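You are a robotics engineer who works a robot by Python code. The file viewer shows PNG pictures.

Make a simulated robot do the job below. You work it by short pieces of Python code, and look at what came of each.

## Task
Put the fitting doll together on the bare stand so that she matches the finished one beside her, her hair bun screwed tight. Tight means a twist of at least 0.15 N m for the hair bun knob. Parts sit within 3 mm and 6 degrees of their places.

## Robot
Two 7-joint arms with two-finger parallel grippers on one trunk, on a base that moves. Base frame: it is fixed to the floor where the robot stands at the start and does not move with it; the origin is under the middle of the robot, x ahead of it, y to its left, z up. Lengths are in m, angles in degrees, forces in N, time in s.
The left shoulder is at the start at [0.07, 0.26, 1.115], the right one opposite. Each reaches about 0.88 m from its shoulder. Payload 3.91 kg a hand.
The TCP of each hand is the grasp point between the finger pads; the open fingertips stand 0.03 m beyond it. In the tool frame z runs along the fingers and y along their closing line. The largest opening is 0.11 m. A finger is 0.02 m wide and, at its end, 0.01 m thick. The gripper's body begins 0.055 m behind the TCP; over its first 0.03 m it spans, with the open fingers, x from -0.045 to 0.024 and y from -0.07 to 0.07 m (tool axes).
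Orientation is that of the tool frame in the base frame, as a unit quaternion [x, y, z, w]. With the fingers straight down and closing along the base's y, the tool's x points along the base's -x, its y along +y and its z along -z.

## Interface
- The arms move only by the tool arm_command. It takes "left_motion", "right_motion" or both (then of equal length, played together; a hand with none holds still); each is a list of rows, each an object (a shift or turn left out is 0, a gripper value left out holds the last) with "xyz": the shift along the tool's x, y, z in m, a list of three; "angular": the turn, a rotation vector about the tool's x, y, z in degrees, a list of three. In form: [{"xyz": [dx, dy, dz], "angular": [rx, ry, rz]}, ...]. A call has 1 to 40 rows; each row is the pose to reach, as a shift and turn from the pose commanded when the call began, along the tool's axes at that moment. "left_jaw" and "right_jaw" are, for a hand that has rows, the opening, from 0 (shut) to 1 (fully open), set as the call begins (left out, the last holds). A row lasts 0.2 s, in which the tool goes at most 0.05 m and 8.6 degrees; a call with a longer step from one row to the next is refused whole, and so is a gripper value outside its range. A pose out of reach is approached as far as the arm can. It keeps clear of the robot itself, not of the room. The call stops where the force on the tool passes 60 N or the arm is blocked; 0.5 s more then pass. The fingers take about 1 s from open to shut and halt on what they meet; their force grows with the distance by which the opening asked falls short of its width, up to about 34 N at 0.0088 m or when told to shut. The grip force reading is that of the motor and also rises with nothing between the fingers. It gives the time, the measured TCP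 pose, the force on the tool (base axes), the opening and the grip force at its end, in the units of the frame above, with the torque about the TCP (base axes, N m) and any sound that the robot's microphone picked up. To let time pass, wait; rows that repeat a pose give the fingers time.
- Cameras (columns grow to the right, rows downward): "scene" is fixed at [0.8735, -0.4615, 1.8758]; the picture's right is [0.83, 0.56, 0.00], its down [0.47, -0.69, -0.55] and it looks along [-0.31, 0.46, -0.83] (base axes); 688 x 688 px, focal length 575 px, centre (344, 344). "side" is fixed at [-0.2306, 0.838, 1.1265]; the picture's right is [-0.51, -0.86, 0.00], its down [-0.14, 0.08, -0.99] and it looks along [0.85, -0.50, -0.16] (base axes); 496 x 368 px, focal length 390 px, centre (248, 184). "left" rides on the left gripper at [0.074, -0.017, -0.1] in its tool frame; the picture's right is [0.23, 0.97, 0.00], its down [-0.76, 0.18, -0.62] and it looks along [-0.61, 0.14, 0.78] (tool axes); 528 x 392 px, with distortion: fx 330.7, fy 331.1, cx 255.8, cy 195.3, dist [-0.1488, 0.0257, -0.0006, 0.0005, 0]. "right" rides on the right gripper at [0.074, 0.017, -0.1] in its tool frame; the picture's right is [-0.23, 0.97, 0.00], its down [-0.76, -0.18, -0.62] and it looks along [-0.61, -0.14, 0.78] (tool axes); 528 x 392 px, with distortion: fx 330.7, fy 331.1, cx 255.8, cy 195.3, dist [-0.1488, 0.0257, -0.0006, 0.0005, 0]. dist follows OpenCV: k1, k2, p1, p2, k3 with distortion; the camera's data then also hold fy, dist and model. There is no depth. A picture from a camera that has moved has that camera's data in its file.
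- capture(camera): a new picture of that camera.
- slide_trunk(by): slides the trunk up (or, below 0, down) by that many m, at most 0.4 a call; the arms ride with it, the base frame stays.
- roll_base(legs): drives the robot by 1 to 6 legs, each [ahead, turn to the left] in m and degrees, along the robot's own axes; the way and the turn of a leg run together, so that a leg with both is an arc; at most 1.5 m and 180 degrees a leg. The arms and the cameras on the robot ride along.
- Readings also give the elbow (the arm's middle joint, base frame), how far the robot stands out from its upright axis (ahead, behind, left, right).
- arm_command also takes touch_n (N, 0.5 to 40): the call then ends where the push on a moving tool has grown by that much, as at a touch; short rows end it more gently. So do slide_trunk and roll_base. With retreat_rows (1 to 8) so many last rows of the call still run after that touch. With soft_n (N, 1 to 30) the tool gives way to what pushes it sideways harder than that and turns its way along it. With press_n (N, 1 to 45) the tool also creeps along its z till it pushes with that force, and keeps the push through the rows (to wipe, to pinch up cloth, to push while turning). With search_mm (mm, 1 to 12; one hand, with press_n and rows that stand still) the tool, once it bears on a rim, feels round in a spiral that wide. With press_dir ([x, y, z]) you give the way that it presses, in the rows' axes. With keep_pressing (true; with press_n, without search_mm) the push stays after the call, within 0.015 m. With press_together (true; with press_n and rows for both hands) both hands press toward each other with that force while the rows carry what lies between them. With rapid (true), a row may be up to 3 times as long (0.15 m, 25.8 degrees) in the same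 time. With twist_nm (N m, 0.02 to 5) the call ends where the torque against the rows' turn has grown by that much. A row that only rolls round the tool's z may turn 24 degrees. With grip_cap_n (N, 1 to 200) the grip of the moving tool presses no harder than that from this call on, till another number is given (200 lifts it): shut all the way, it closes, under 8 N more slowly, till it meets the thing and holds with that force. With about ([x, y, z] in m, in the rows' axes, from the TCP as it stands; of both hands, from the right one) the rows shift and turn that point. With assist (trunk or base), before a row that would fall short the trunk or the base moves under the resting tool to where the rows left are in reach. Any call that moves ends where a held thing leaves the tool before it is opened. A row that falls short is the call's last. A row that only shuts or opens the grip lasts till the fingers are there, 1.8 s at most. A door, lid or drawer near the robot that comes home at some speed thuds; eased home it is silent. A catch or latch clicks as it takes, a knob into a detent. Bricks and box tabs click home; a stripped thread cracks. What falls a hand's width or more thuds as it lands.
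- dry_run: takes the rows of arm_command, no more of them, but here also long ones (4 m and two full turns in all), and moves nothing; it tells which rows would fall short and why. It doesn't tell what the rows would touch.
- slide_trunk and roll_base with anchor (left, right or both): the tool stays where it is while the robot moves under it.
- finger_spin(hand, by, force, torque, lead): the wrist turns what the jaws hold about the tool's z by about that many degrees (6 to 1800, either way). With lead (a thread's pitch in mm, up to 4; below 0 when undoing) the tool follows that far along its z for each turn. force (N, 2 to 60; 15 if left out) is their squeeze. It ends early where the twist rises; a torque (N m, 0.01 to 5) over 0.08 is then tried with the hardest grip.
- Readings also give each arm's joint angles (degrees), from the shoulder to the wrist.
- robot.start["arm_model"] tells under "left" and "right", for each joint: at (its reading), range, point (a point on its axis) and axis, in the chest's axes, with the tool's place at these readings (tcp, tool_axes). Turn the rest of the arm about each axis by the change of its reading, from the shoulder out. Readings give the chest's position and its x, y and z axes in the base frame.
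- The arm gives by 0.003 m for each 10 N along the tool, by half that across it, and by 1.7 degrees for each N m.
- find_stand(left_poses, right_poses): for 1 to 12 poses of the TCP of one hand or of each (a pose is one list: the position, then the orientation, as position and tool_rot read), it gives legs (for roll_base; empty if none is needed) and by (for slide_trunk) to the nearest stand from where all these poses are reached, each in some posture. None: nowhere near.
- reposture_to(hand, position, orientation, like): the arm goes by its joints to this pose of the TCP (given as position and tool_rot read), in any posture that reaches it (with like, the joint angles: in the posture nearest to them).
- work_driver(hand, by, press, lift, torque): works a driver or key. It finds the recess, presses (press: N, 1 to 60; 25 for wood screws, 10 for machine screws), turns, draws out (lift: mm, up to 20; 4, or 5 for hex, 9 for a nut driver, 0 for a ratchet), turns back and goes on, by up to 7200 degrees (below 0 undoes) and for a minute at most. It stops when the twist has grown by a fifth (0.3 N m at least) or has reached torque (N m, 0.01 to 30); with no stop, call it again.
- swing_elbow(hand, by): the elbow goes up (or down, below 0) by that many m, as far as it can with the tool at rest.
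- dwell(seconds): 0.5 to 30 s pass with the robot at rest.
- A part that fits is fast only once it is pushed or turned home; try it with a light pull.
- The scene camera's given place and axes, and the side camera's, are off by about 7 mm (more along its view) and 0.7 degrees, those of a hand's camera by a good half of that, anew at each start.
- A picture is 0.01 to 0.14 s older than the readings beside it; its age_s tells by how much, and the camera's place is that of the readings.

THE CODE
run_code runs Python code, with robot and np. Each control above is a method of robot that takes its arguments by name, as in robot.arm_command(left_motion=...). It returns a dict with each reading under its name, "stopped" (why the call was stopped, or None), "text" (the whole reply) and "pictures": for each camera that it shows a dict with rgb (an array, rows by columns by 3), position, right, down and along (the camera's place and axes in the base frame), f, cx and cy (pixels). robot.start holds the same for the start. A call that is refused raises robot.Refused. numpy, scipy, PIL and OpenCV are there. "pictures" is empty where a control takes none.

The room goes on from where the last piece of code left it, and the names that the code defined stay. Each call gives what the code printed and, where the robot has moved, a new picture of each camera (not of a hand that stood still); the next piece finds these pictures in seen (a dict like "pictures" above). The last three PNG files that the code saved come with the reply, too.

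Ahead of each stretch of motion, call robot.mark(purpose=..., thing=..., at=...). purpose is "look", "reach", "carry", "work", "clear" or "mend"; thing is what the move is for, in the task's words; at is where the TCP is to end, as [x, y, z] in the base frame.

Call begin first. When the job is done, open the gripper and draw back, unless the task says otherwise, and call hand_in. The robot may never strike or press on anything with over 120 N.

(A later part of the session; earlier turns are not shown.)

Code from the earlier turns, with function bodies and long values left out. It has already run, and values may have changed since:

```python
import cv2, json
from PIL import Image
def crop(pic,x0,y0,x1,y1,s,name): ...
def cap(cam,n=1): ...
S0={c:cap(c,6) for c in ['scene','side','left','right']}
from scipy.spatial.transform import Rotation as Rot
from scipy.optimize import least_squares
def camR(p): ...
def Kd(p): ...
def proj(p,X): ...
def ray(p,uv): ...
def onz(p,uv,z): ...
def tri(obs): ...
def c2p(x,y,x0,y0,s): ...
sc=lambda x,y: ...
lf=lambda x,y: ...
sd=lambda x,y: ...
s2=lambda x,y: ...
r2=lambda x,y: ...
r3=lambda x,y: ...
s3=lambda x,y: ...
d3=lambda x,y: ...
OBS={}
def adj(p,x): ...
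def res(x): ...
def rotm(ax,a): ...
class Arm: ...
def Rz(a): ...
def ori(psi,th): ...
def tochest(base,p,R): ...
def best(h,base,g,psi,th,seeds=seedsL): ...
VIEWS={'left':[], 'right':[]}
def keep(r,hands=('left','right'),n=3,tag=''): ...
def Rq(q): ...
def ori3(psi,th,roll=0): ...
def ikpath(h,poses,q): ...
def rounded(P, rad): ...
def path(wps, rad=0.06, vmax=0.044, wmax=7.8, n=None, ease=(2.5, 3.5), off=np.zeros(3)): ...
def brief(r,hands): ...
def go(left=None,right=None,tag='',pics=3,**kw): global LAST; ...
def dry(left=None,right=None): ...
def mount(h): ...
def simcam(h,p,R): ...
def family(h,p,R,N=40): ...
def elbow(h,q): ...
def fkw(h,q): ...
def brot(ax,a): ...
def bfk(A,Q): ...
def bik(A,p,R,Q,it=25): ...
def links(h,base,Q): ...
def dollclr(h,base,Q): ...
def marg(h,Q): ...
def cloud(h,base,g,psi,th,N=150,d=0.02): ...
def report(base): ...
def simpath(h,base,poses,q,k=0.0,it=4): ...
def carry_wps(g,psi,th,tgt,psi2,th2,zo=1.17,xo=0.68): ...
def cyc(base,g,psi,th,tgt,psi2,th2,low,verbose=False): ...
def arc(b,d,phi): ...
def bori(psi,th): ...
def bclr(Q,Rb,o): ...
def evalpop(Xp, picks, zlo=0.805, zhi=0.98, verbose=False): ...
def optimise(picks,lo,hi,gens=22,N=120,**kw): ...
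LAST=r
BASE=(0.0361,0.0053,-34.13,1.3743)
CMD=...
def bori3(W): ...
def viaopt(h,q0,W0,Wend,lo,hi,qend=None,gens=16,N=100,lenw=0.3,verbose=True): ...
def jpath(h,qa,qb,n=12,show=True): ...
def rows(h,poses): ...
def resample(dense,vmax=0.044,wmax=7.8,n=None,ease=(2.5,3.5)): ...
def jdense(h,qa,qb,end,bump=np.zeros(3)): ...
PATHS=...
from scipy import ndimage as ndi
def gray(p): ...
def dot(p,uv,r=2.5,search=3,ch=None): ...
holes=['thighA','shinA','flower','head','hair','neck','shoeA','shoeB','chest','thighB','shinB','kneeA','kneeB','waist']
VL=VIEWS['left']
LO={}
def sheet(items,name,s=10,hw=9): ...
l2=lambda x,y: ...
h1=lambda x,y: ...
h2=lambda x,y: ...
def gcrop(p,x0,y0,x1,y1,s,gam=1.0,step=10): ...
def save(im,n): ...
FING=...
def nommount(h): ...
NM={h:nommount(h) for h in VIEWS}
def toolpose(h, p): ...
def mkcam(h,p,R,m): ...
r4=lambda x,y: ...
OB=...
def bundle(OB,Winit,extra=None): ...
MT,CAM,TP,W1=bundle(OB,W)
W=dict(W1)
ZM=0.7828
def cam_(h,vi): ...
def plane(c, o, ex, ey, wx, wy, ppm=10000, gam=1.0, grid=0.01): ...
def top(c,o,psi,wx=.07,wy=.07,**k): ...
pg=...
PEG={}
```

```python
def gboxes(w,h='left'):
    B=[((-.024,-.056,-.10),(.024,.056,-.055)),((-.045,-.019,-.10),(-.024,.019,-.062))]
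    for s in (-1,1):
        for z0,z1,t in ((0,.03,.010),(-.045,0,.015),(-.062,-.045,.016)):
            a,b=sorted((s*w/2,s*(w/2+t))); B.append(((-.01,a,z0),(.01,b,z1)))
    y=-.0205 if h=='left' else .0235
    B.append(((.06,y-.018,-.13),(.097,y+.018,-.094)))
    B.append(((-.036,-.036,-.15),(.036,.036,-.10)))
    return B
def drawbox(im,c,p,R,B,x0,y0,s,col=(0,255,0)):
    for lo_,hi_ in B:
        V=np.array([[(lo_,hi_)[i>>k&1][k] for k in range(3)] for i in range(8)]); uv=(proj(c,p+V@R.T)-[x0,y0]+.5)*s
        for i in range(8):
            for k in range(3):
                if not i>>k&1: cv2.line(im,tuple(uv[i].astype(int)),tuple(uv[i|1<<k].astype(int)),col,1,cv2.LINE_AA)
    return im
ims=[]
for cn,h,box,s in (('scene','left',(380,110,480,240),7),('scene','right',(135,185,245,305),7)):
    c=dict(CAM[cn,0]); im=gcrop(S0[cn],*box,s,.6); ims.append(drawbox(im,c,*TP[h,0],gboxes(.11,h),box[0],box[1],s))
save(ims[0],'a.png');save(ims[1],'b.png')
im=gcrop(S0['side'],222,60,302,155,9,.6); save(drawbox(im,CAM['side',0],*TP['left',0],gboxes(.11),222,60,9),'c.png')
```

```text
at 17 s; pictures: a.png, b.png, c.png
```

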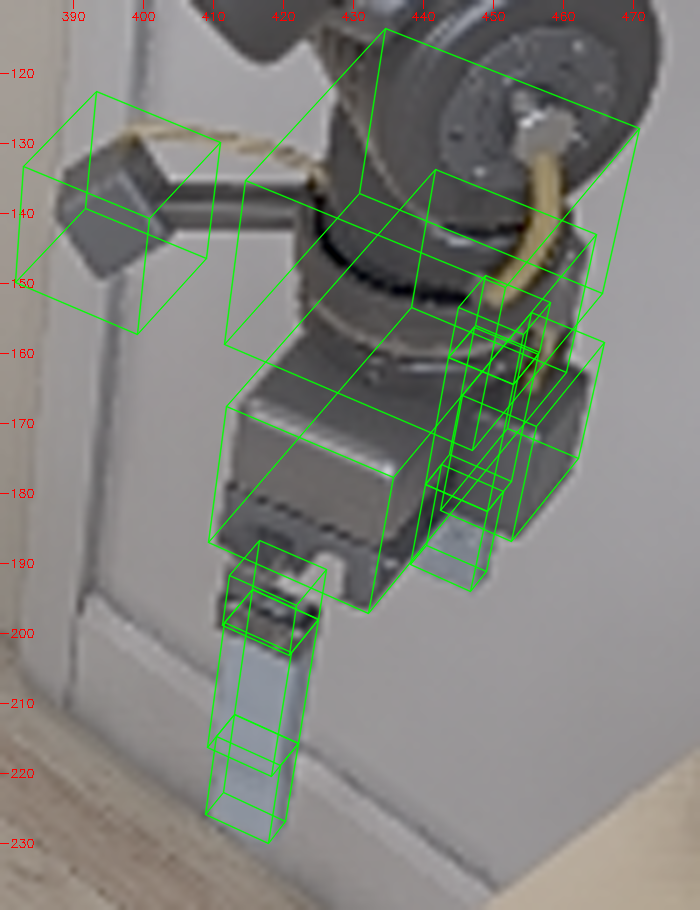

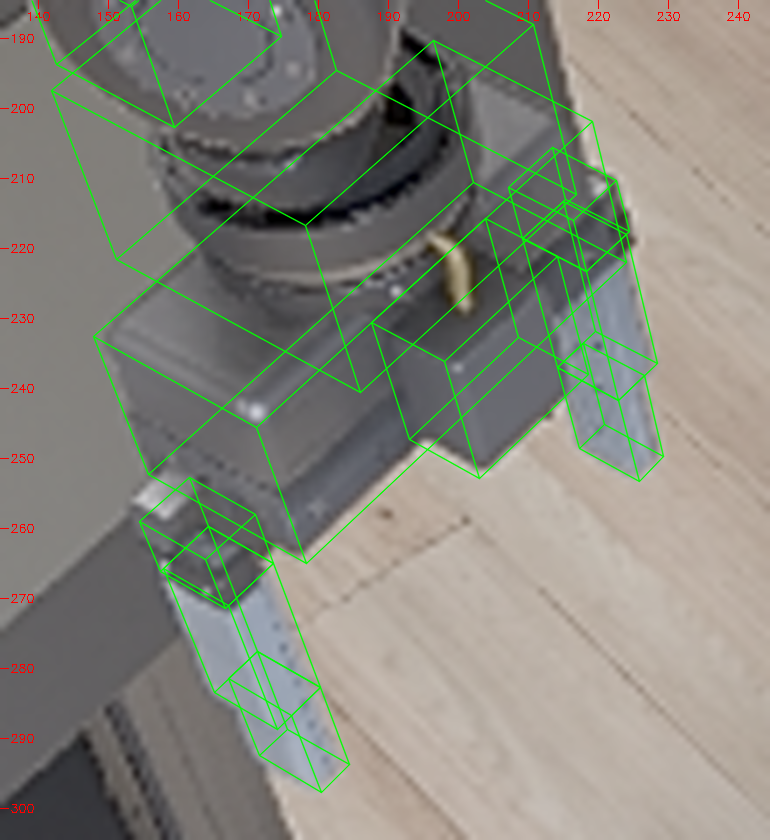

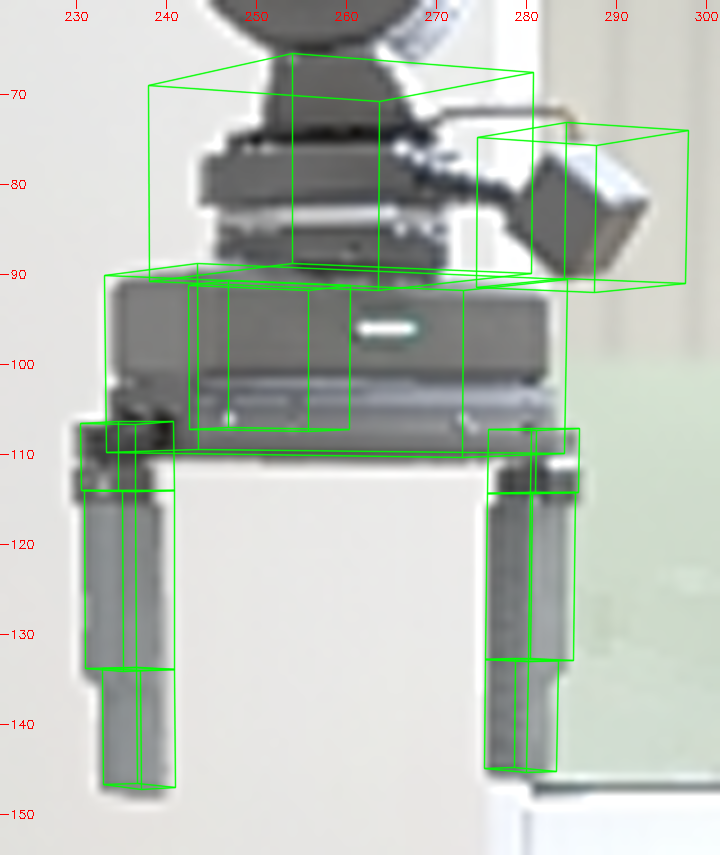

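```python
def sideview(c,o,wx=.06,wz=.07,ppm=7000,psi=None,**k):
    o=np.array(o,float); d=o-c['position']; a=np.arctan2(d[1],d[0]) if psi is None else np.radians(psi)
    return plane(c,o,[np.sin(a),-np.cos(a),0],[0,0,1],wx,wz,ppm=ppm,**k)
cs=dict(CAM['side',0]); cs['rgbf']=S0['side']['rgbf']
ims=[sideview(cs,[*W[k][:2],ZM+.02],.05,.07,ppm=4000) for k in ('thighA','shinB','head','neck','bun','hair')]
c0=cam_('left',0)
ims2=[sideview(c0,[*W[k][:2],ZM+.02],.05,.07,ppm=4000) for k in ('thighB','chest','shoeB','neck','kneeA','capA')]
save(np.vstack([np.hstack(ims),np.hstack(ims2)]),'a.png')
dc=np.array([.5966,-.0444,.942])
save(np.hstack([sideview(cs,dc,.16,.36,ppm=3200),sideview(cam_('right',1),dc,.16,.36,ppm=3200,psi=-7.4)]),'b.png')
save(gcrop(VIEWS['right'][4],380,10,528,140,8,.8),'c.png')
```

```text
at 17 s; pictures: a.png, b.png, c.png
```

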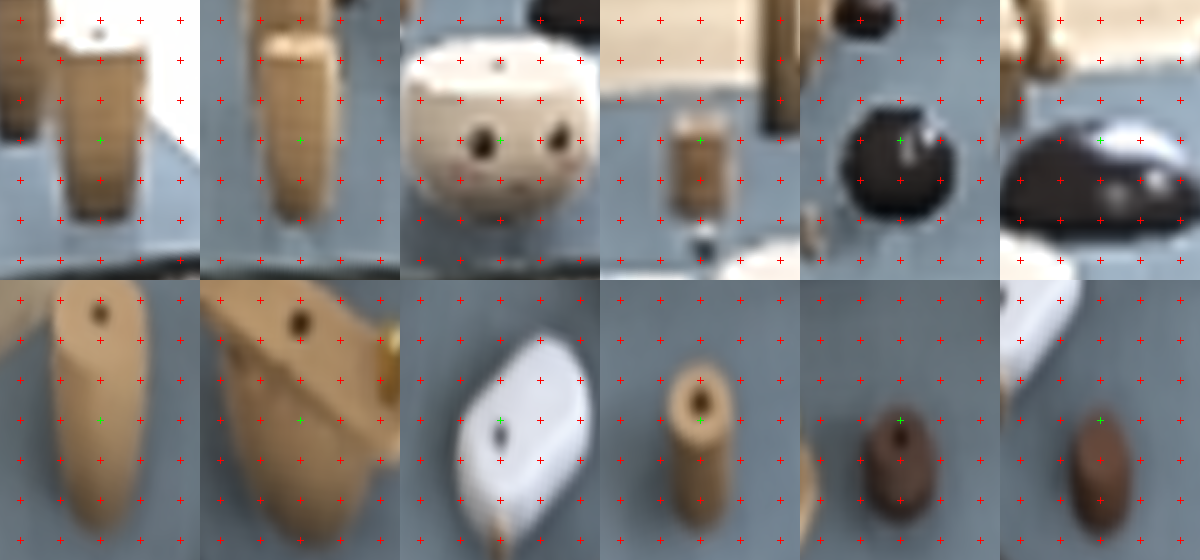

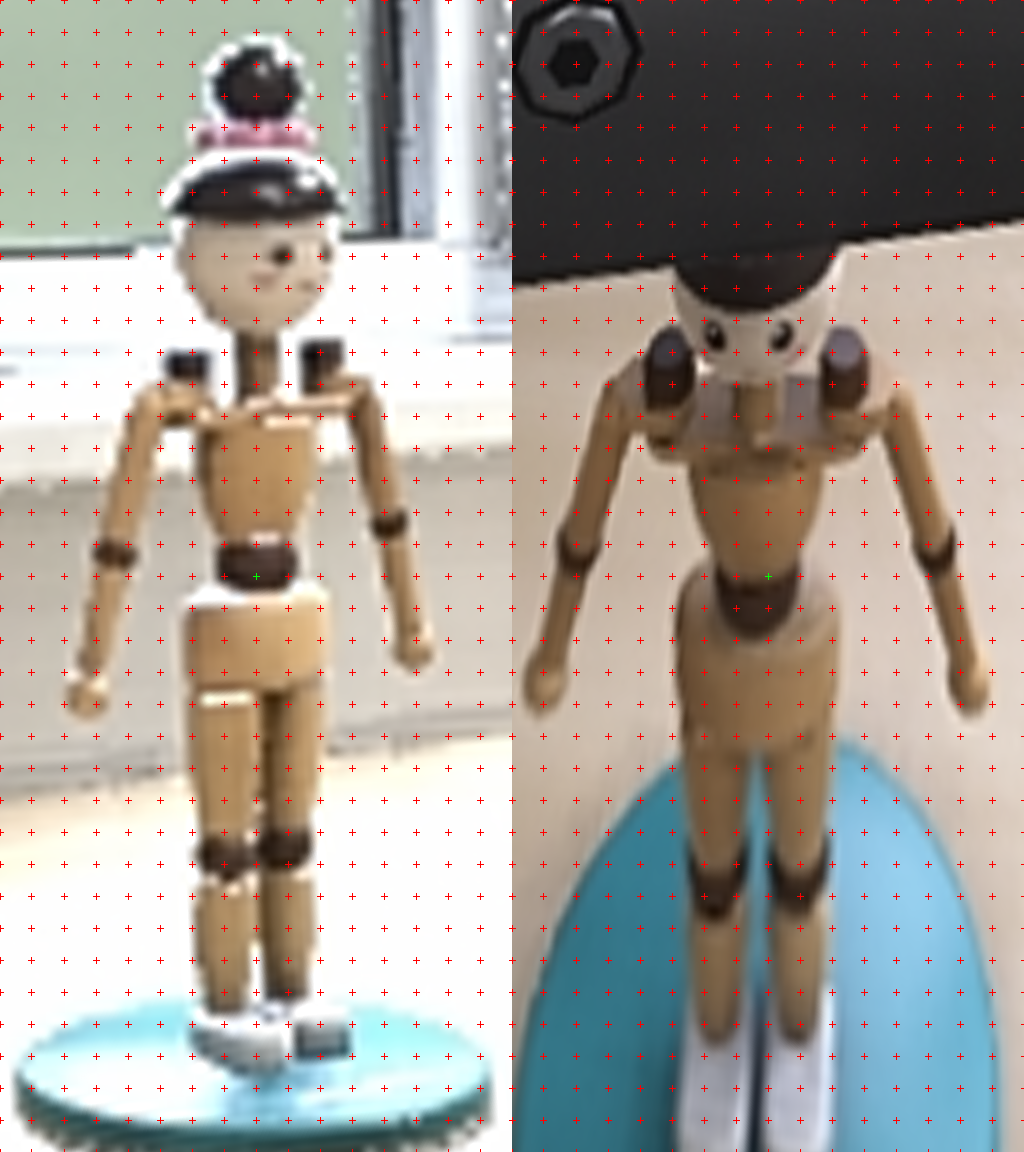

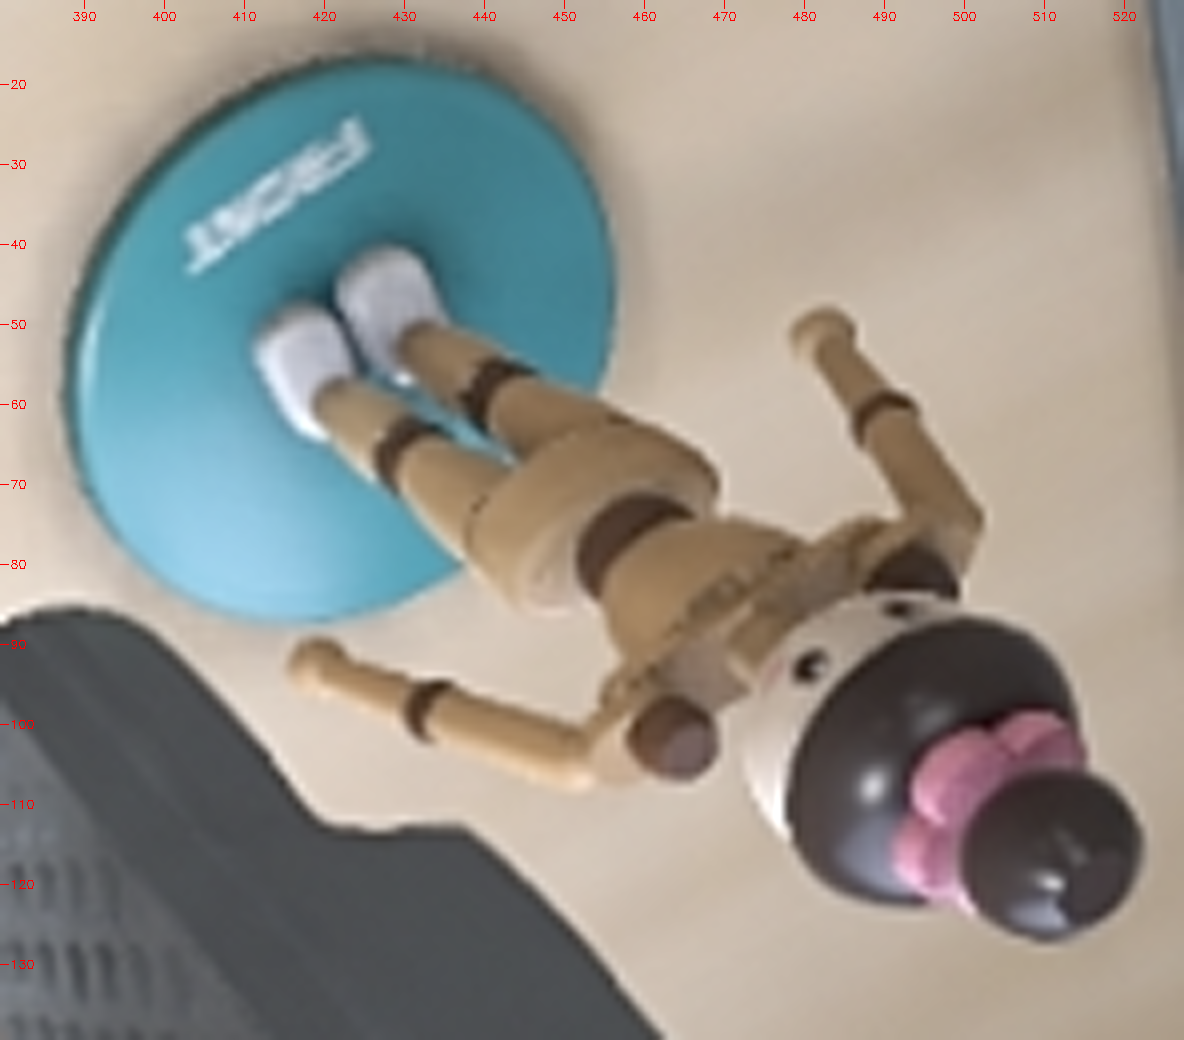

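```python
ZM=0.785
for vi in (1,3,4): CAM.setdefault(('left',vi),mkcam('left',*toolpose('left',VL[vi]),MT['left']))
save(gcrop(VL[3],340,0,528,90,7,.8),'a.png'); save(gcrop(VL[4],340,0,528,90,7,.8),'b.png'); save(gcrop(VL[1],145,130,305,240,8,.8),'c.png')
```

```text
at 17 s; pictures: a.png, b.png, c.png
```

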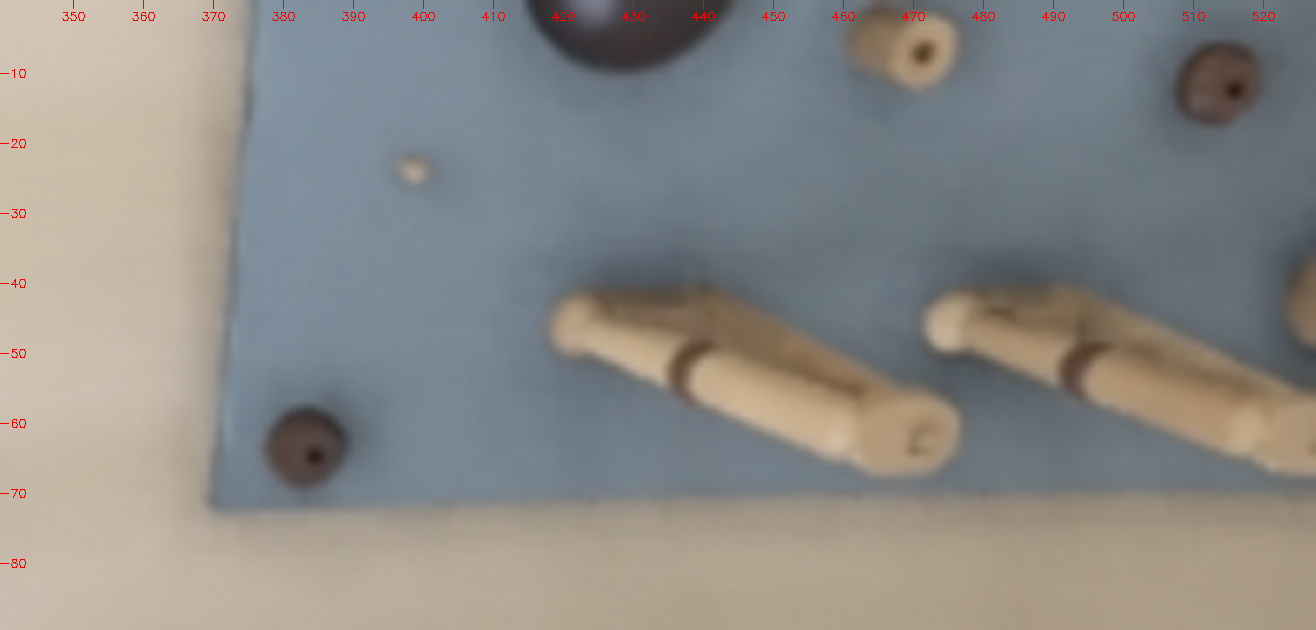

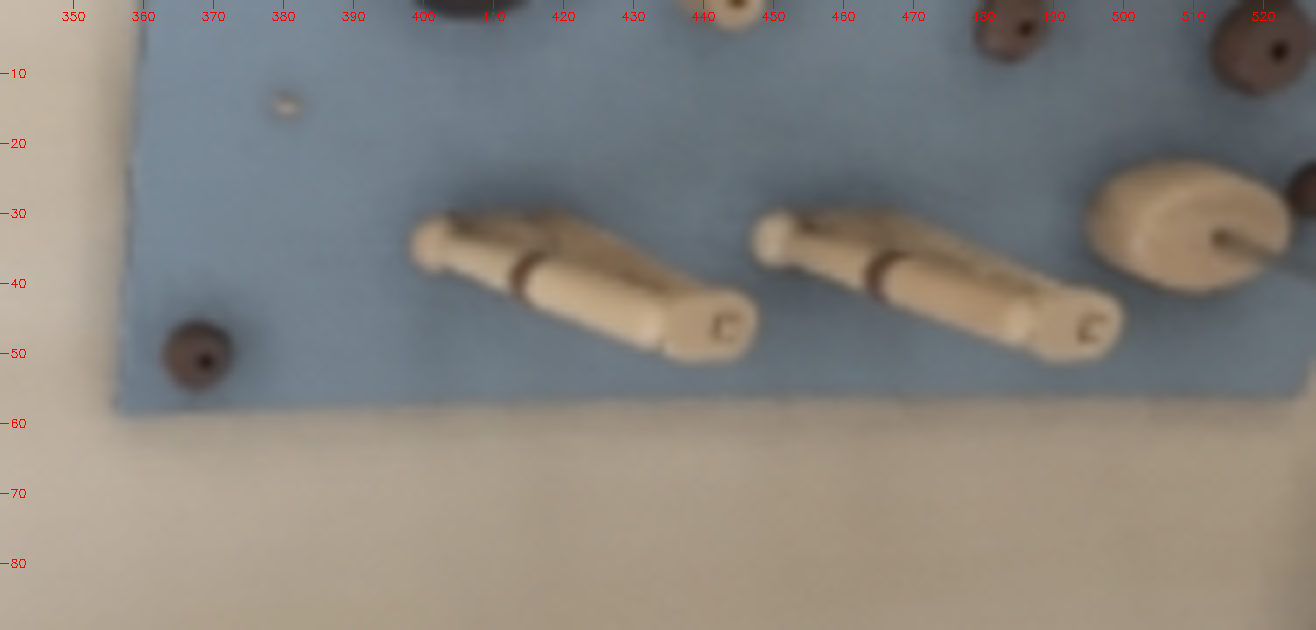

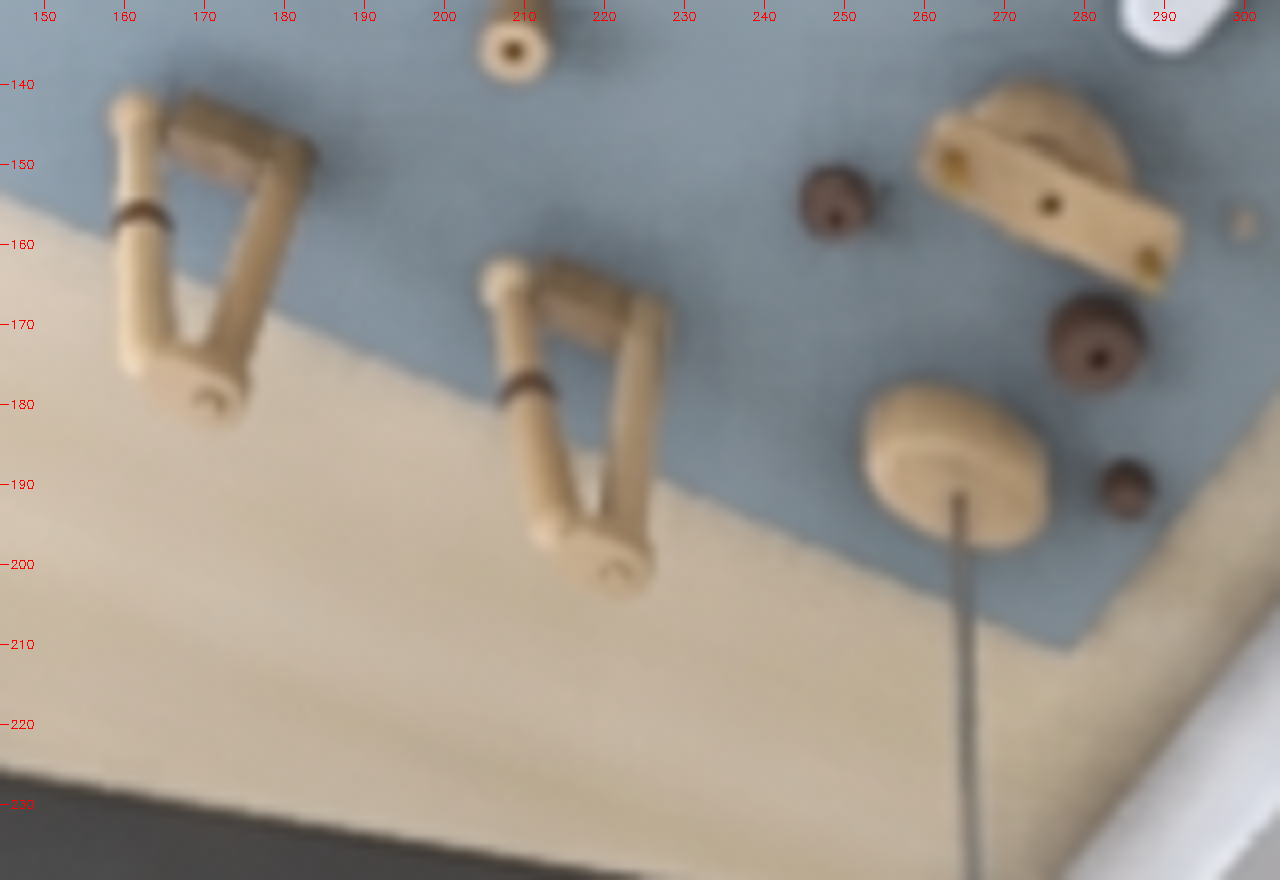

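```python
csn=CAM['scene',0]; cL=lambda i:cam_('left',i)
for k,o in {'arm1':[(cL(1),(170.5,180)),(cL(3),(471.3,62.3)),(cL(4),(443.3,46.3)),(csn,sc(719,563)),(cs,sd(712,256))],
 'arm2':[(cL(1),(221.3,201.3)),(cL(4),(495.7,46.6)),(csn,sc(876,432)),(cs,sd(463,265))],
 'hand1':[(cL(1),(161.3,144)),(cL(3),(421.8,46)),(cL(4),(401.5,34.6)),(cL(5),h2(664,46)),(cs,sd(805,472))],
 'hand2':[(cL(1),(207.8,165)),(cL(3),(475.3,45.7)),(cL(4),(450.3,33.8)),(cs,sd(566,487))],
 'sh1':[(cL(1),(162,174)),(cL(3),(459.5,61.5)),(cL(4),(432.5,46)),(cs,sd(752,265))],
 'pelvis':[(cL(1),(264.3,191.8)),(cL(4),(513.6,33.4)),(csn,sc(942,414))],
 'capB':[(cL(1),(285.3,190.5)),(cs,sd(112,555)),(csn,sc(981,378))],
 'capAc':[(cL(1),l2(599,454)),(cL(0),lf(748,652)),(csn,sc(577,303))],
 'pinA':[(cL(5),h1(838,121)),(cL(0),lf(665,858)),(cL(1),(263.3,150.8))],'pinB':[(cL(5),h1(539,61)),(cL(0),lf(793,911)),(cL(1),(288.6,163.3))]}.items():
    W[k],e=tri(o); print(k,W[k],e)
def rev(c,prof,ax=(1,1),yaw=0,ds=0.002):
    out=[]; z=np.array([a for a,b in prof]); r=np.array([b for a,b in prof])
    ring=lambda rr,zz:[[rr*ax[0]*np.cos(t),rr*ax[1]*np.sin(t),zz] for t in np.linspace(0,2*np.pi,max(6,int(2*np.pi*rr/ds)),endpoint=False)]
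    for zz in np.linspace(z[0],z[-1],max(2,int((z[-1]-z[0])/ds)+1)): out+=ring(np.interp(zz,z,r),zz)
    for rr in np.arange(0,r[-1],ds): out+=ring(rr,z[-1])
    return np.array(out)@Rz(yaw).T+c
def rbox(c,x0,x1,hy,z0,z1,rc,yaw,ds=0.0015):
    g=np.array([[x,y] for x in np.linspace(x0,x1,int((x1-x0)/ds)+2) for y in np.linspace(-hy,hy,int(2*hy/ds)+2)])
    q=np.clip(g,[x0+rc,-hy+rc],[x1-rc,hy-rc]); d=np.linalg.norm(g-q,axis=1); g=np.where((d>rc)[:,None],q+(g-q)*rc/np.maximum(d,1e-9)[:,None],g)
    return np.vstack([np.c_[g,np.full(len(g),z)] for z in np.linspace(z0,z1,max(2,int((z1-z0)/.003)+1))])@Rz(yaw).T+c
def shape(kind,c,yaw=0):
    c=np.array(c,float)   # c: bottom centre of the bore
    if kind=='shoe': return rbox(c,-.010,.026,.0102,0,.014,.007,yaw)
    if kind=='shin': return rev(c,[(0,.0065),(.026,.0098),(.042,.0088)])
    if kind=='knee': return rev(c,[(0,.006),(.007,.0088),(.014,.006)])
    if kind=='thigh': return rev(c,[(0,.0075),(.025,.0105),(.0445,.012)])
    if kind=='waist': return rev(c,[(0,.009),(.008,.0125),(.016,.009)])
    if kind=='neck': return rev(c,[(0,.007),(.022,.007)])
    if kind=='cap': return rev(c,[(0,.007),(.010,.007)])
    if kind=='head': return rev(c,[(0,.008),(.008,.019),(.017,.024),(.027,.0255),(.037,.023)])
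    if kind=='hair': return rev(c,[(0,.027),(.008,.024),(.015,.017),(.02,.005)])
    if kind=='flower': return rev(c,[(0,.018),(.008,.018)])
    if kind=='bun': return rev(c,[(0,.007),(.005,.012),(.012,.014),(.02,.0115),(.026,.003)])
    if kind=='pelvis': return np.vstack([rev(c,[(0,.025),(.03,.025)],(1,.72),yaw),rev(c,[(.03,.002),(.184,.002)])])
    if kind=='chest': return np.vstack([rev(c,[(0,.013),(.02,.02),(.038,.021)],(1,.65),yaw),rbox(c,-.034,.034,.009,.038,.042,.005,yaw)]+[rev(c+Rz(yaw)@[s*.027,0,0],[(.042,.003),(.056,.003)]) for s in (-1,1)])
    if kind=='arm':  # c: underside of the ring's hole; arm hangs towards yaw
        o=[rbox(c,-.008,.016,.008,0,.006,.007,yaw)]
        for u in np.linspace(0,1,30): o.append(rev(c+Rz(yaw)@[.016+.024*u,0,-.088*u-.002],[(-.003,.0062),(.003,.0062)],ds=.003))
        return np.vstack(o)
b=lambda k:np.array([W[k][0],W[k][1],ZM])
OBST={'shoeA':shape('shoe',b('shoeA'),-103.5),'shoeB':shape('shoe',b('shoeB'),-18),'chest':shape('chest',b('chest'),74),'pelvis':shape('pelvis',b('pelvis'),74),'capA':shape('cap',b('capAc')),'capB':shape('cap',b('capB'))}
for k in ('shinA','shinB','kneeA','kneeB','thighA','thighB'): OBST[k]=shape(k[:-1],b(k))
for k in ('waist','neck','head','hair','flower','bun'): OBST[k]=shape(k,b(k))
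for k,v in PEG.items(): OBST[k]=rev(np.array([v[0],v[1],ZM]),[(0,.002),(v[2]+.0005-ZM,.002)],ds=.001)
for k in ('arm1','arm2'):
    OBST[k]=shape('arm',W[k]-[0,0,.006],-106); OBST['post'+k[-1]]=np.vstack([rev(b(k),[(0,.006),(W[k][2]-.006-ZM,.006)]),rbox(b(k),0,.03,.006,0,.018,.001,-106)])
OBST['tray']=np.array([W['matB']+[u*.96+.008,-u*.28+.035,z-.783] for u in np.arange(-.04,.45,.004) for z in np.arange(.78,.865,.005)])
ROD={'L':W['rodLb'].copy(),'R':W['rodRb'].copy()}; ZS=0.7921; ZT=0.9175
for k in ROD: OBST['rod'+k]=rev(ROD[k],[(0,.002),(ZT-ZS,.002)])
OBST['doll']=np.vstack([rev(np.array([.5967,-.0444,0]),[(.8,.026),(1.07,.028),(1.11,.012)],ds=.005)]+[rev(np.array([.5967+s*.13*a,-.0444+s*a,z]),[(-.008,.008),(.008,.008)],ds=.005) for s in (1,-1) for a,z in zip(np.linspace(.04,.066,10),np.linspace(1.0,.912,10))])
LC=np.array([-.01,0,.03])
def tp(C,psi,th): R=ori(psi,th); return np.array(C,float)-R@LC,R
def clear(p,R,w,skip=(),n=4,h='left'):
    B=np.array(gboxes(w,h)); cen=B.mean(1); hf=(B[:,1]-B[:,0])/2; out=[]
    for k,P_ in OBST.items():
        if k in skip or np.linalg.norm(P_[len(P_)//2]-p)>.35: continue
        q=np.abs(((P_-p)@R)[:,None]-cen)-hf; d=np.linalg.norm(np.maximum(q,0),axis=2)+np.minimum(q.max(2),0)
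        out.append((round(float(d.min())*1000,1),k,int(d.min(0).argmin())))
    return sorted(out)[:n]
u_=lambda a:np.array([np.cos(np.radians(a)),np.sin(np.radians(a)),0])
CA=b('shoeA')+u_(-103.5)*.008+u_(-13.5)*.006+[0,0,.003]
print(clear(*tp(CA,-13.5,33),.041,n=6))
CB=b('shoeB')+u_(-18)*.008+u_(72)*.003+[0,0,.003]
print(clear(*tp(CB,72,46),.041,n=6,skip=('shoeA',)))
```

```text
arm1 [0.8488 0.2537 0.8934] [array([ 0. , -0.4]), array([0.7, 0. ]), array([-0.2,  0.5]), array([ 0.2, -0.2]), array([0.2, 0.1])]
arm2 [0.8769 0.35   0.8941] [array([0.1, 0.1]), array([-0.1,  0.4]), array([ 0.3, -0.5]), array([0.3, 0.2])]
hand1 [0.8379 0.2163 0.8011] [array([0.2, 0.2]), array([0.3, 0.2]), array([0.2, 0.1]), array([0.1, 0.1]), array([0.4, 0.2])]
hand2 [0.8656 0.3123 0.8016] [array([-0.2, -0.1]), array([0.6, 0. ]), array([0. , 0.2]), array([0.2, 0.2])]
sh1 [0.8442 0.2374 0.8886] [array([0.1, 0.3]), array([ 0.5, -0. ]), array([0.1, 0.2]), array([0.3, 0.2])]
pelvis [0.8972 0.439  0.8147] [array([0.2, 0.1]), array([-0. ,  0.3]), array([-0.4,  0.1])]
capB [0.9042 0.4885 0.7899] [array([0., 1.]), array([-0.2,  0.1]), array([-0.9,  0.2])]
capAc [0.7294 0.4262 0.7891] [array([0. , 0.1]), array([-0., -0.]), array([0., 0.])]
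pinA [0.7868 0.4083 0.8429] [array([1. , 2.1]), array([ 0.2, -0.1]), array([0.1, 1.1])]
pinB [0.8004 0.4602 0.8451] [array([0.8, 2.1]), array([0.1, 0.3]), array([-0. ,  0.8])]
[(0.7, 'pA_heel', 2), (2.5, 'shoeA', 5), (3.8, 'pA_toe', 5), (20.9, 'capA', 2), (24.1, 'head', 1), (28.0, 'bun', 3)]
[(2.5, 'shoeB', 5), (3.5, 'chest', 6), (3.5, 'pB', 2), (13.8, 'bun', 3), (20.5, 'capA', 2), (23.9, 'thighB', 2)]
at 17 s; pictures: none, as the robot has not moved
```

```python
def pathclear(ps,w,skip=(),p0=None):
    out={}; ps=[p0 or CMD['left']]+list(ps)
    for (a,Ra),(b_,Rb) in zip(ps[:-1],ps[1:]):
        n=max(1,int(np.linalg.norm(b_-a)/.008))
        for u in np.arange(1,n+1)/n:
            for d,k,bx in clear(a+(b_-a)*u,Ra@Rot.from_rotvec(Rot.from_matrix(Ra.T@Rb).as_rotvec()*u).as_matrix(),w,skip):
                if d<out.get(k,(1e9,))[0]: out[k]=(d,bx)
    return sorted([(v,k) for k,v in out.items()])[:4]
def cp(C,psi,th): return (np.array(C,float),ori(psi,th))
def cur(): p,R=CMD['left']; return (p+R@LC,R)
def lpath(wps,**k): return path([cur()]+wps,off=LC,**k)
def hidden(c,p,R,w,X):
    B=np.array(gboxes(w))[[0,2,3,4,5,6,7]]; o=R.T@(c['position']-p); d=R.T@(X-c['position'])
    t0=(B[:,0]-.0015-o)/d; t1=(B[:,1]+.0015-o)/d
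    a=np.minimum(t0,t1).max(1); b_=np.maximum(t0,t1).min(1); return bool(((a<b_)&(a<1)).any())
ONMAT=set(holes)
def locate(vi=-1,names=None,show=None,verbose=True):
    vi=vi%len(VL); v=VL[vi]; p0,R0=toolpose('left',v); c=mkcam('left',p0,R0,MT['left']); ob=[]
    for k in (names or ONMAT):
        X=W[k]; uv=proj(c,X)[0]; zc=(X-c['position'])@c['along']
        if zc<.05 or np.hypot(*((X-c['position'])@camR(c))[:2])/zc>1.2 or hidden(c,p0,R0,v['grip'],X): continue
        r_=.0022*330/zc; z=dot(v,uv,r=r_,search=int(2+.002*330/zc))
        if z is not None and z[3]>12 and .55<z[2]/r_<1.4: ob.append((k,z[:2]))
    def f(x):
        c=mkcam('left',p0+x[:3],Rot.from_rotvec(x[3:]).as_matrix()@R0,MT['left'])
        return np.r_[x[:3]/.0008,x[3:]/.0012,np.ravel([(proj(c,W[k])[0]-uv)/.25 for k,uv in ob])]
    s=least_squares(f,np.zeros(6),x_scale=.001,loss='soft_l1'); p,R=p0+s.x[:3],Rot.from_rotvec(s.x[3:]).as_matrix()@R0
    CAM['left',vi]=mkcam('left',p,R,MT['left']); TP['left',vi]=(p,R)
    if verbose: print('view',vi,'shift',(s.x[:3]*1000).round(1),np.degrees(s.x[3:]).round(2),'true-cmd',((p-v['cmd'][0])*1000).round(1),np.degrees(Rot.from_matrix(R@v['cmd'][1].T).as_rotvec()).round(2),{k:(proj(CAM['left',vi],W[k])[0]-uv).round(1).tolist() for k,uv in ob})
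    if show and ob: sheet([(v,uv,k) for k,uv in ob],show,8)
    return ob
ps=lpath([cp(CA+[0,0,.07]-u_(-13.5)*.025,-14,36),cp(CA+[0,0,.028]-u_(-13.5)*.008,-13.5,33)],rad=.04)
print(len(ps),pathclear(ps,.05)); dry(ps)
robot.mark(purpose='reach',thing='first shoe',at=tp(CA,-13.5,33)[0].tolist())
q0=np.radians(LAST['left_joint angles']); PATHS.append(('left',q0,ps))
r=go(ps,tag='preA',left_jaw=.042/.11,pics=4); ob=locate()
print(np.degrees(simpath('left',BASE,ps,q0)[0][-1]).round())
save(gcrop(VL[-1],150,20,400,220,5,.9),'a.png')
```

```text
7 [((18.4, 2), 'shoeA'), ((20.1, 2), 'pA_heel'), ((22.1, 5), 'pA_toe'), ((27.8, 2), 'capA')]
every row is in reach
t 18.9 stopped None
left pos [0.6991, 0.3736, 0.8467] -cmd mm [0.  0.2 0.1] rot err [ 0.02 -0.26 -0.03] F [-0.5, 0.8, 0.3] T [-0.01, 0.0, -0.01] grip 0.0416 0.0 j [50.5, 77.4, -125.6, 82.0, 14.7, -15.4, -65.9]
  >> left joints allow a turn about the tool's z of: [110.0, -240.0]
view 6 shift [ 0.6 -0.3 -1.2] [ 0.03  0.   -0.  ] true-cmd [ 0.3  1.3 -1.4] [ 0.08 -0.33  0.06] {'hair': [-0.1, 0.1], 'shoeA': [0.2, -0.1], 'shoeB': [-0.1, 0.0]}
[  54.   78. -130.   83.   15.  -15.  -65.]
at 19 s; pictures: scene, left, side, a.png
```

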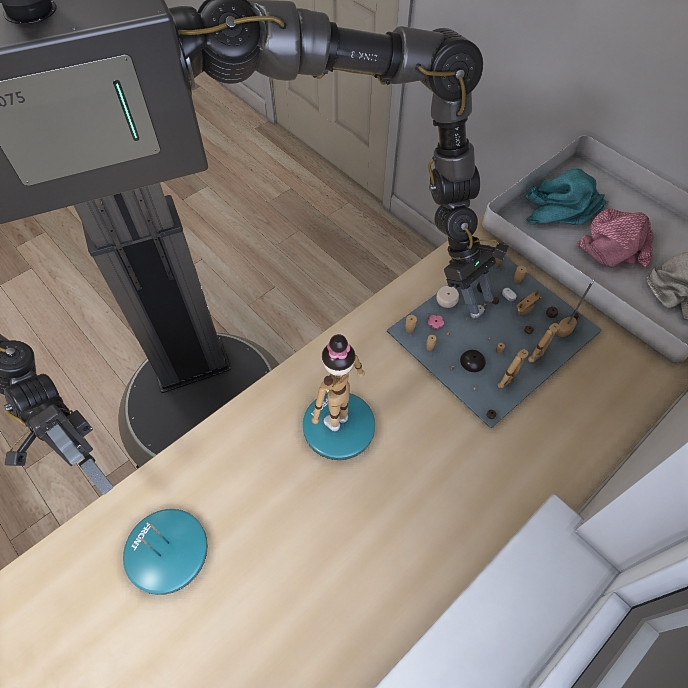

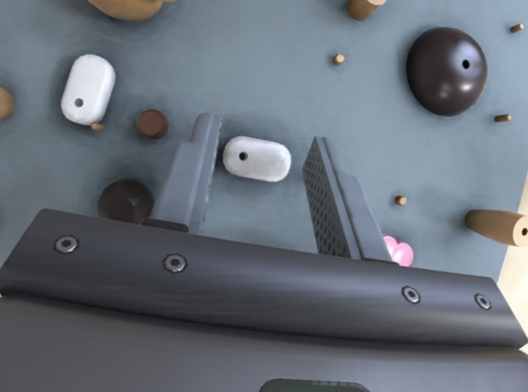

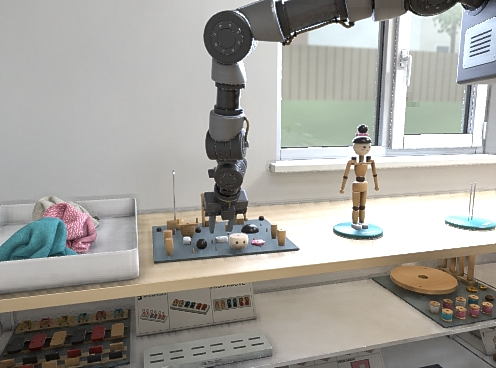

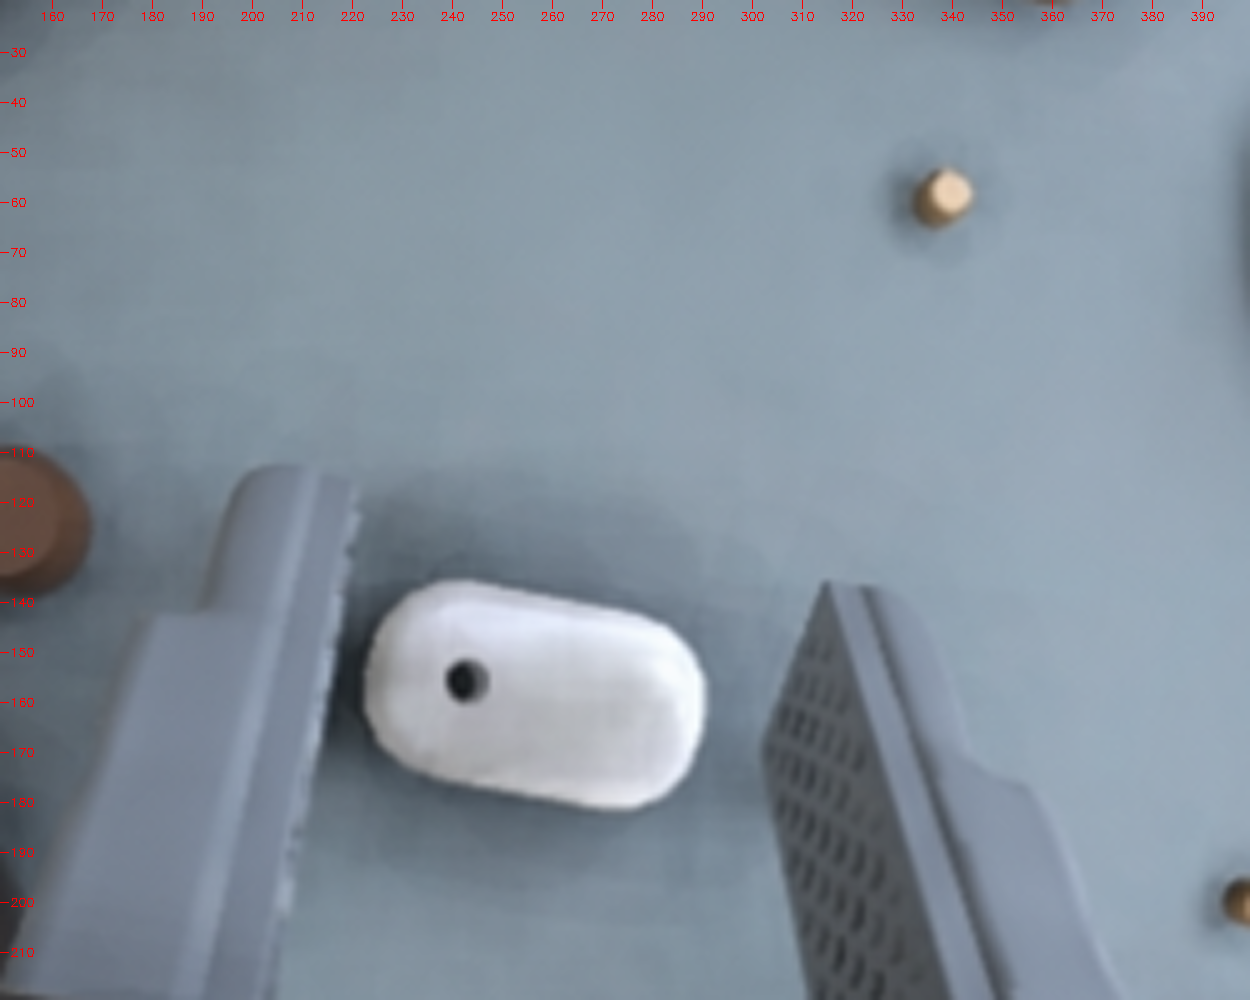

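```python
def rim(c,X,r0=.0023,frac=.3,n=36,it=3,dark=True):
    # centre of a bore's rim on the level plane through X, from the first drop in brightness coming from outside
    g=gray(c); X=np.array(X,float); th=np.linspace(0,2*np.pi,n,endpoint=False); d=np.c_[np.cos(th),np.sin(th),np.zeros(n)]
    for _ in range(it):
        rr=np.linspace(r0*1.6,r0*.3,60); uv=proj(c,(X+d[:,None]*rr[None,:,None]).reshape(-1,3)); I=ndi.map_coordinates(g,[uv[:,1],uv[:,0]],order=3,mode='nearest').reshape(n,-1)
        G=ndi.gaussian_filter1d(I,1.5,axis=1,order=1)*(-1 if dark else 1); P=[]
        for i in range(n):
            m=G[i].max(); js=[j for j in range(1,59) if G[i,j]>=G[i,j-1] and G[i,j]>G[i,j+1] and G[i,j]>frac*m]
            if js:
                j=js[0]; dj=.5*(G[i,j-1]-G[i,j+1])/(G[i,j-1]-2*G[i,j]+G[i,j+1]); P.append(X[:2]+d[i,:2]*(rr[0]+(rr[1]-rr[0])*(j+dj)))
        P=np.array(P); s=least_squares(lambda a:(np.linalg.norm(P-a[:2],axis=1)-a[2])*1e4,[X[0],X[1],r0],loss='cauchy',x_scale=.001); X[:2]=s.x[:2]
    return X,s.x[2],np.median(np.abs(s.fun))/10
c=cam_('left',6)
for k in ('shoeA','shoeB'): X,r_,e=rim(c,W[k]); print(k,X,W[k],r_,e)
def outline(c,o,rmax=.025,n=90,thr=None,ch=None):
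    g=gray(c) if ch is None else ch; th=np.linspace(0,2*np.pi,n,endpoint=False); d=np.c_[np.cos(th),np.sin(th),np.zeros(n)]; rr=np.linspace(rmax,.006,200)
    uv=proj(c,(o+d[:,None]*rr[None,:,None]).reshape(-1,3)); I=ndi.map_coordinates(g,[uv[:,1],uv[:,0]],order=1).reshape(n,-1)
    G=ndi.gaussian_filter1d(I,2,axis=1,order=1); return o+d*rr[G.argmax(1)][:,None]
def fitshoe(c,cen,yaw,z):
    P=outline(c,np.array([cen[0],cen[1],z]),.0205)[:,:2]
    def f(a):
        q=np.abs((P-a[:2])@Rz(a[2]*1000)[:2,:2])-(a[3:5]-a[5]); return (np.linalg.norm(np.maximum(q,0),axis=1)+np.minimum(q.max(1),0)-a[5])*1e4
    s=least_squares(f,[cen[0],cen[1],yaw/1000,.018,.01,.008],loss='cauchy',x_scale=.001); return s.x*[1,1,1000,1,1,1],np.median(np.abs(s.fun))/10
print(fitshoe(c,W['shoeA']+u_(-103.5)*.008,-103.5,.794)); print(fitshoe(c,W['shoeB']+u_(-18)*.008,-18,.794))
save(np.hstack([top(c,W['shoeA'],-13.5,.06,.06),top(c,W['shoeB'],-18,.06,.06)]),'a.png')
X,e=tri([(c,(339.7,58)),(cL(5),h2(265,362)),(cL(1),l2(363,474))]); print(X,e)
X,e=tri([(c,(335.7,61.3)),(cL(5),h2(259,372)),(cL(0),lf(446,667))]); print(X,e)
```

```text
shoeA [0.7105 0.3787 0.7988] [0.7106 0.3788 0.7988] 0.002252946071206206 0.036182185536961065
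shoeB [0.742  0.4615 0.7988] [0.742  0.4615 0.7988] 0.002229502688374716 0.03225195133642984
(array([   0.7087,    0.3708, -103.0458,    0.0185,    0.0106,    0.0095]), np.float64(0.06999268934015403))
(array([  0.7494,   0.4581, -20.8993,   0.0182,   0.0122,   0.0097]), np.float64(0.09946000999678899))
[0.7642 0.3203 0.7895] [array([-0.1,  0.2]), array([0. , 0.1]), array([-0.1,  0.1])]
[0.7645 0.3202 0.7836] [array([ 0.2, -0.5]), array([-0.1,  0.4]), array([0. , 0.1])]
at 19 s; pictures: a.png
```

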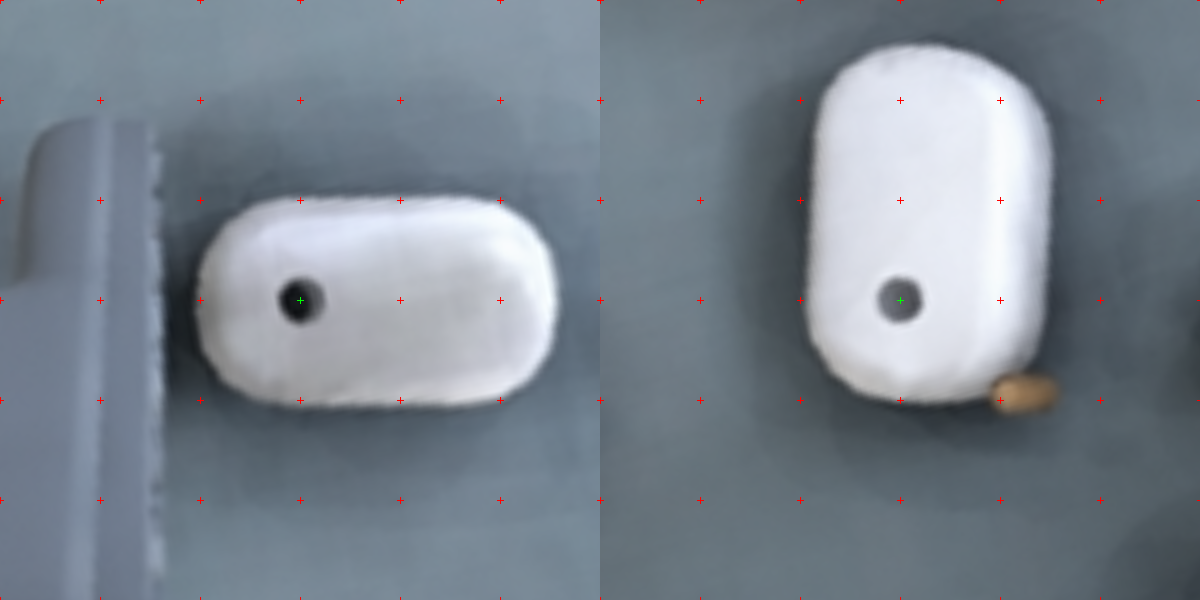

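```python
ZM=0.784
def sync(vi=-1): CMD['left']=TP['left',vi%len(VL)]
sync()
cenA=np.array([.7087,.3708,0]); CA=cenA+u_(-13.1)*.0056+[0,0,.7882]
print(clear(*tp(CA,-13.1,33),.0416))
ps=lpath([cp(CA+[0,0,.010]-u_(-13.1)*.002,-13.1,33),cp(CA,-13.1,33)],rad=.01,vmax=.008,ease=(1,1.5)); print(len(ps),pathclear(ps,.0416))
r=go(ps,tag='atA',touch_n=3,pics=3); ob=locate()
print(clear(*TP['left',len(VL)-1],.0416))
save(gcrop(VL[-1],170,80,350,220,6,.9),'a.png')
```

```text
[(0.3, 'pA_heel', 2), (2.5, 'shoeA', 2), (3.5, 'pA_toe', 5), (20.8, 'capA', 2)]
5 [((0.3, 2), 'pA_heel'), ((2.5, 2), 'shoeA'), ((3.5, 5), 'pA_toe'), ((20.8, 2), 'capA')]
t 20.6 stopped None
left pos [0.7049, 0.3717, 0.8199] -cmd mm [-1.5  0.4  1.1] rot err [-0.22  0.17 -0.26] F [0.3, 0.4, 0.0] T [-0.01, -0.01, 0.03] grip 0.0416 0.0 j [44.2, 74.1, -120.0, 76.5, 14.6, -13.3, -64.6]
  >> left joints allow a turn about the tool's z of: [110.0, -250.0]
view 7 shift [ 0.7 -0.2 -0.1] [0.06 0.01 0.06] true-cmd [-0.4  1.   0.9] [-0.24  0.1  -0.35] {'hair': [-0.2, -0.1], 'shoeA': [0.7, 0.1], 'shoeB': [-0.1, -0.0]}
[(0.3, 'pA_heel', 2), (2.3, 'shoeA', 5), (3.7, 'pA_toe', 5), (20.1, 'capA', 2)]
at 21 s; pictures: scene, left, side, a.png
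```

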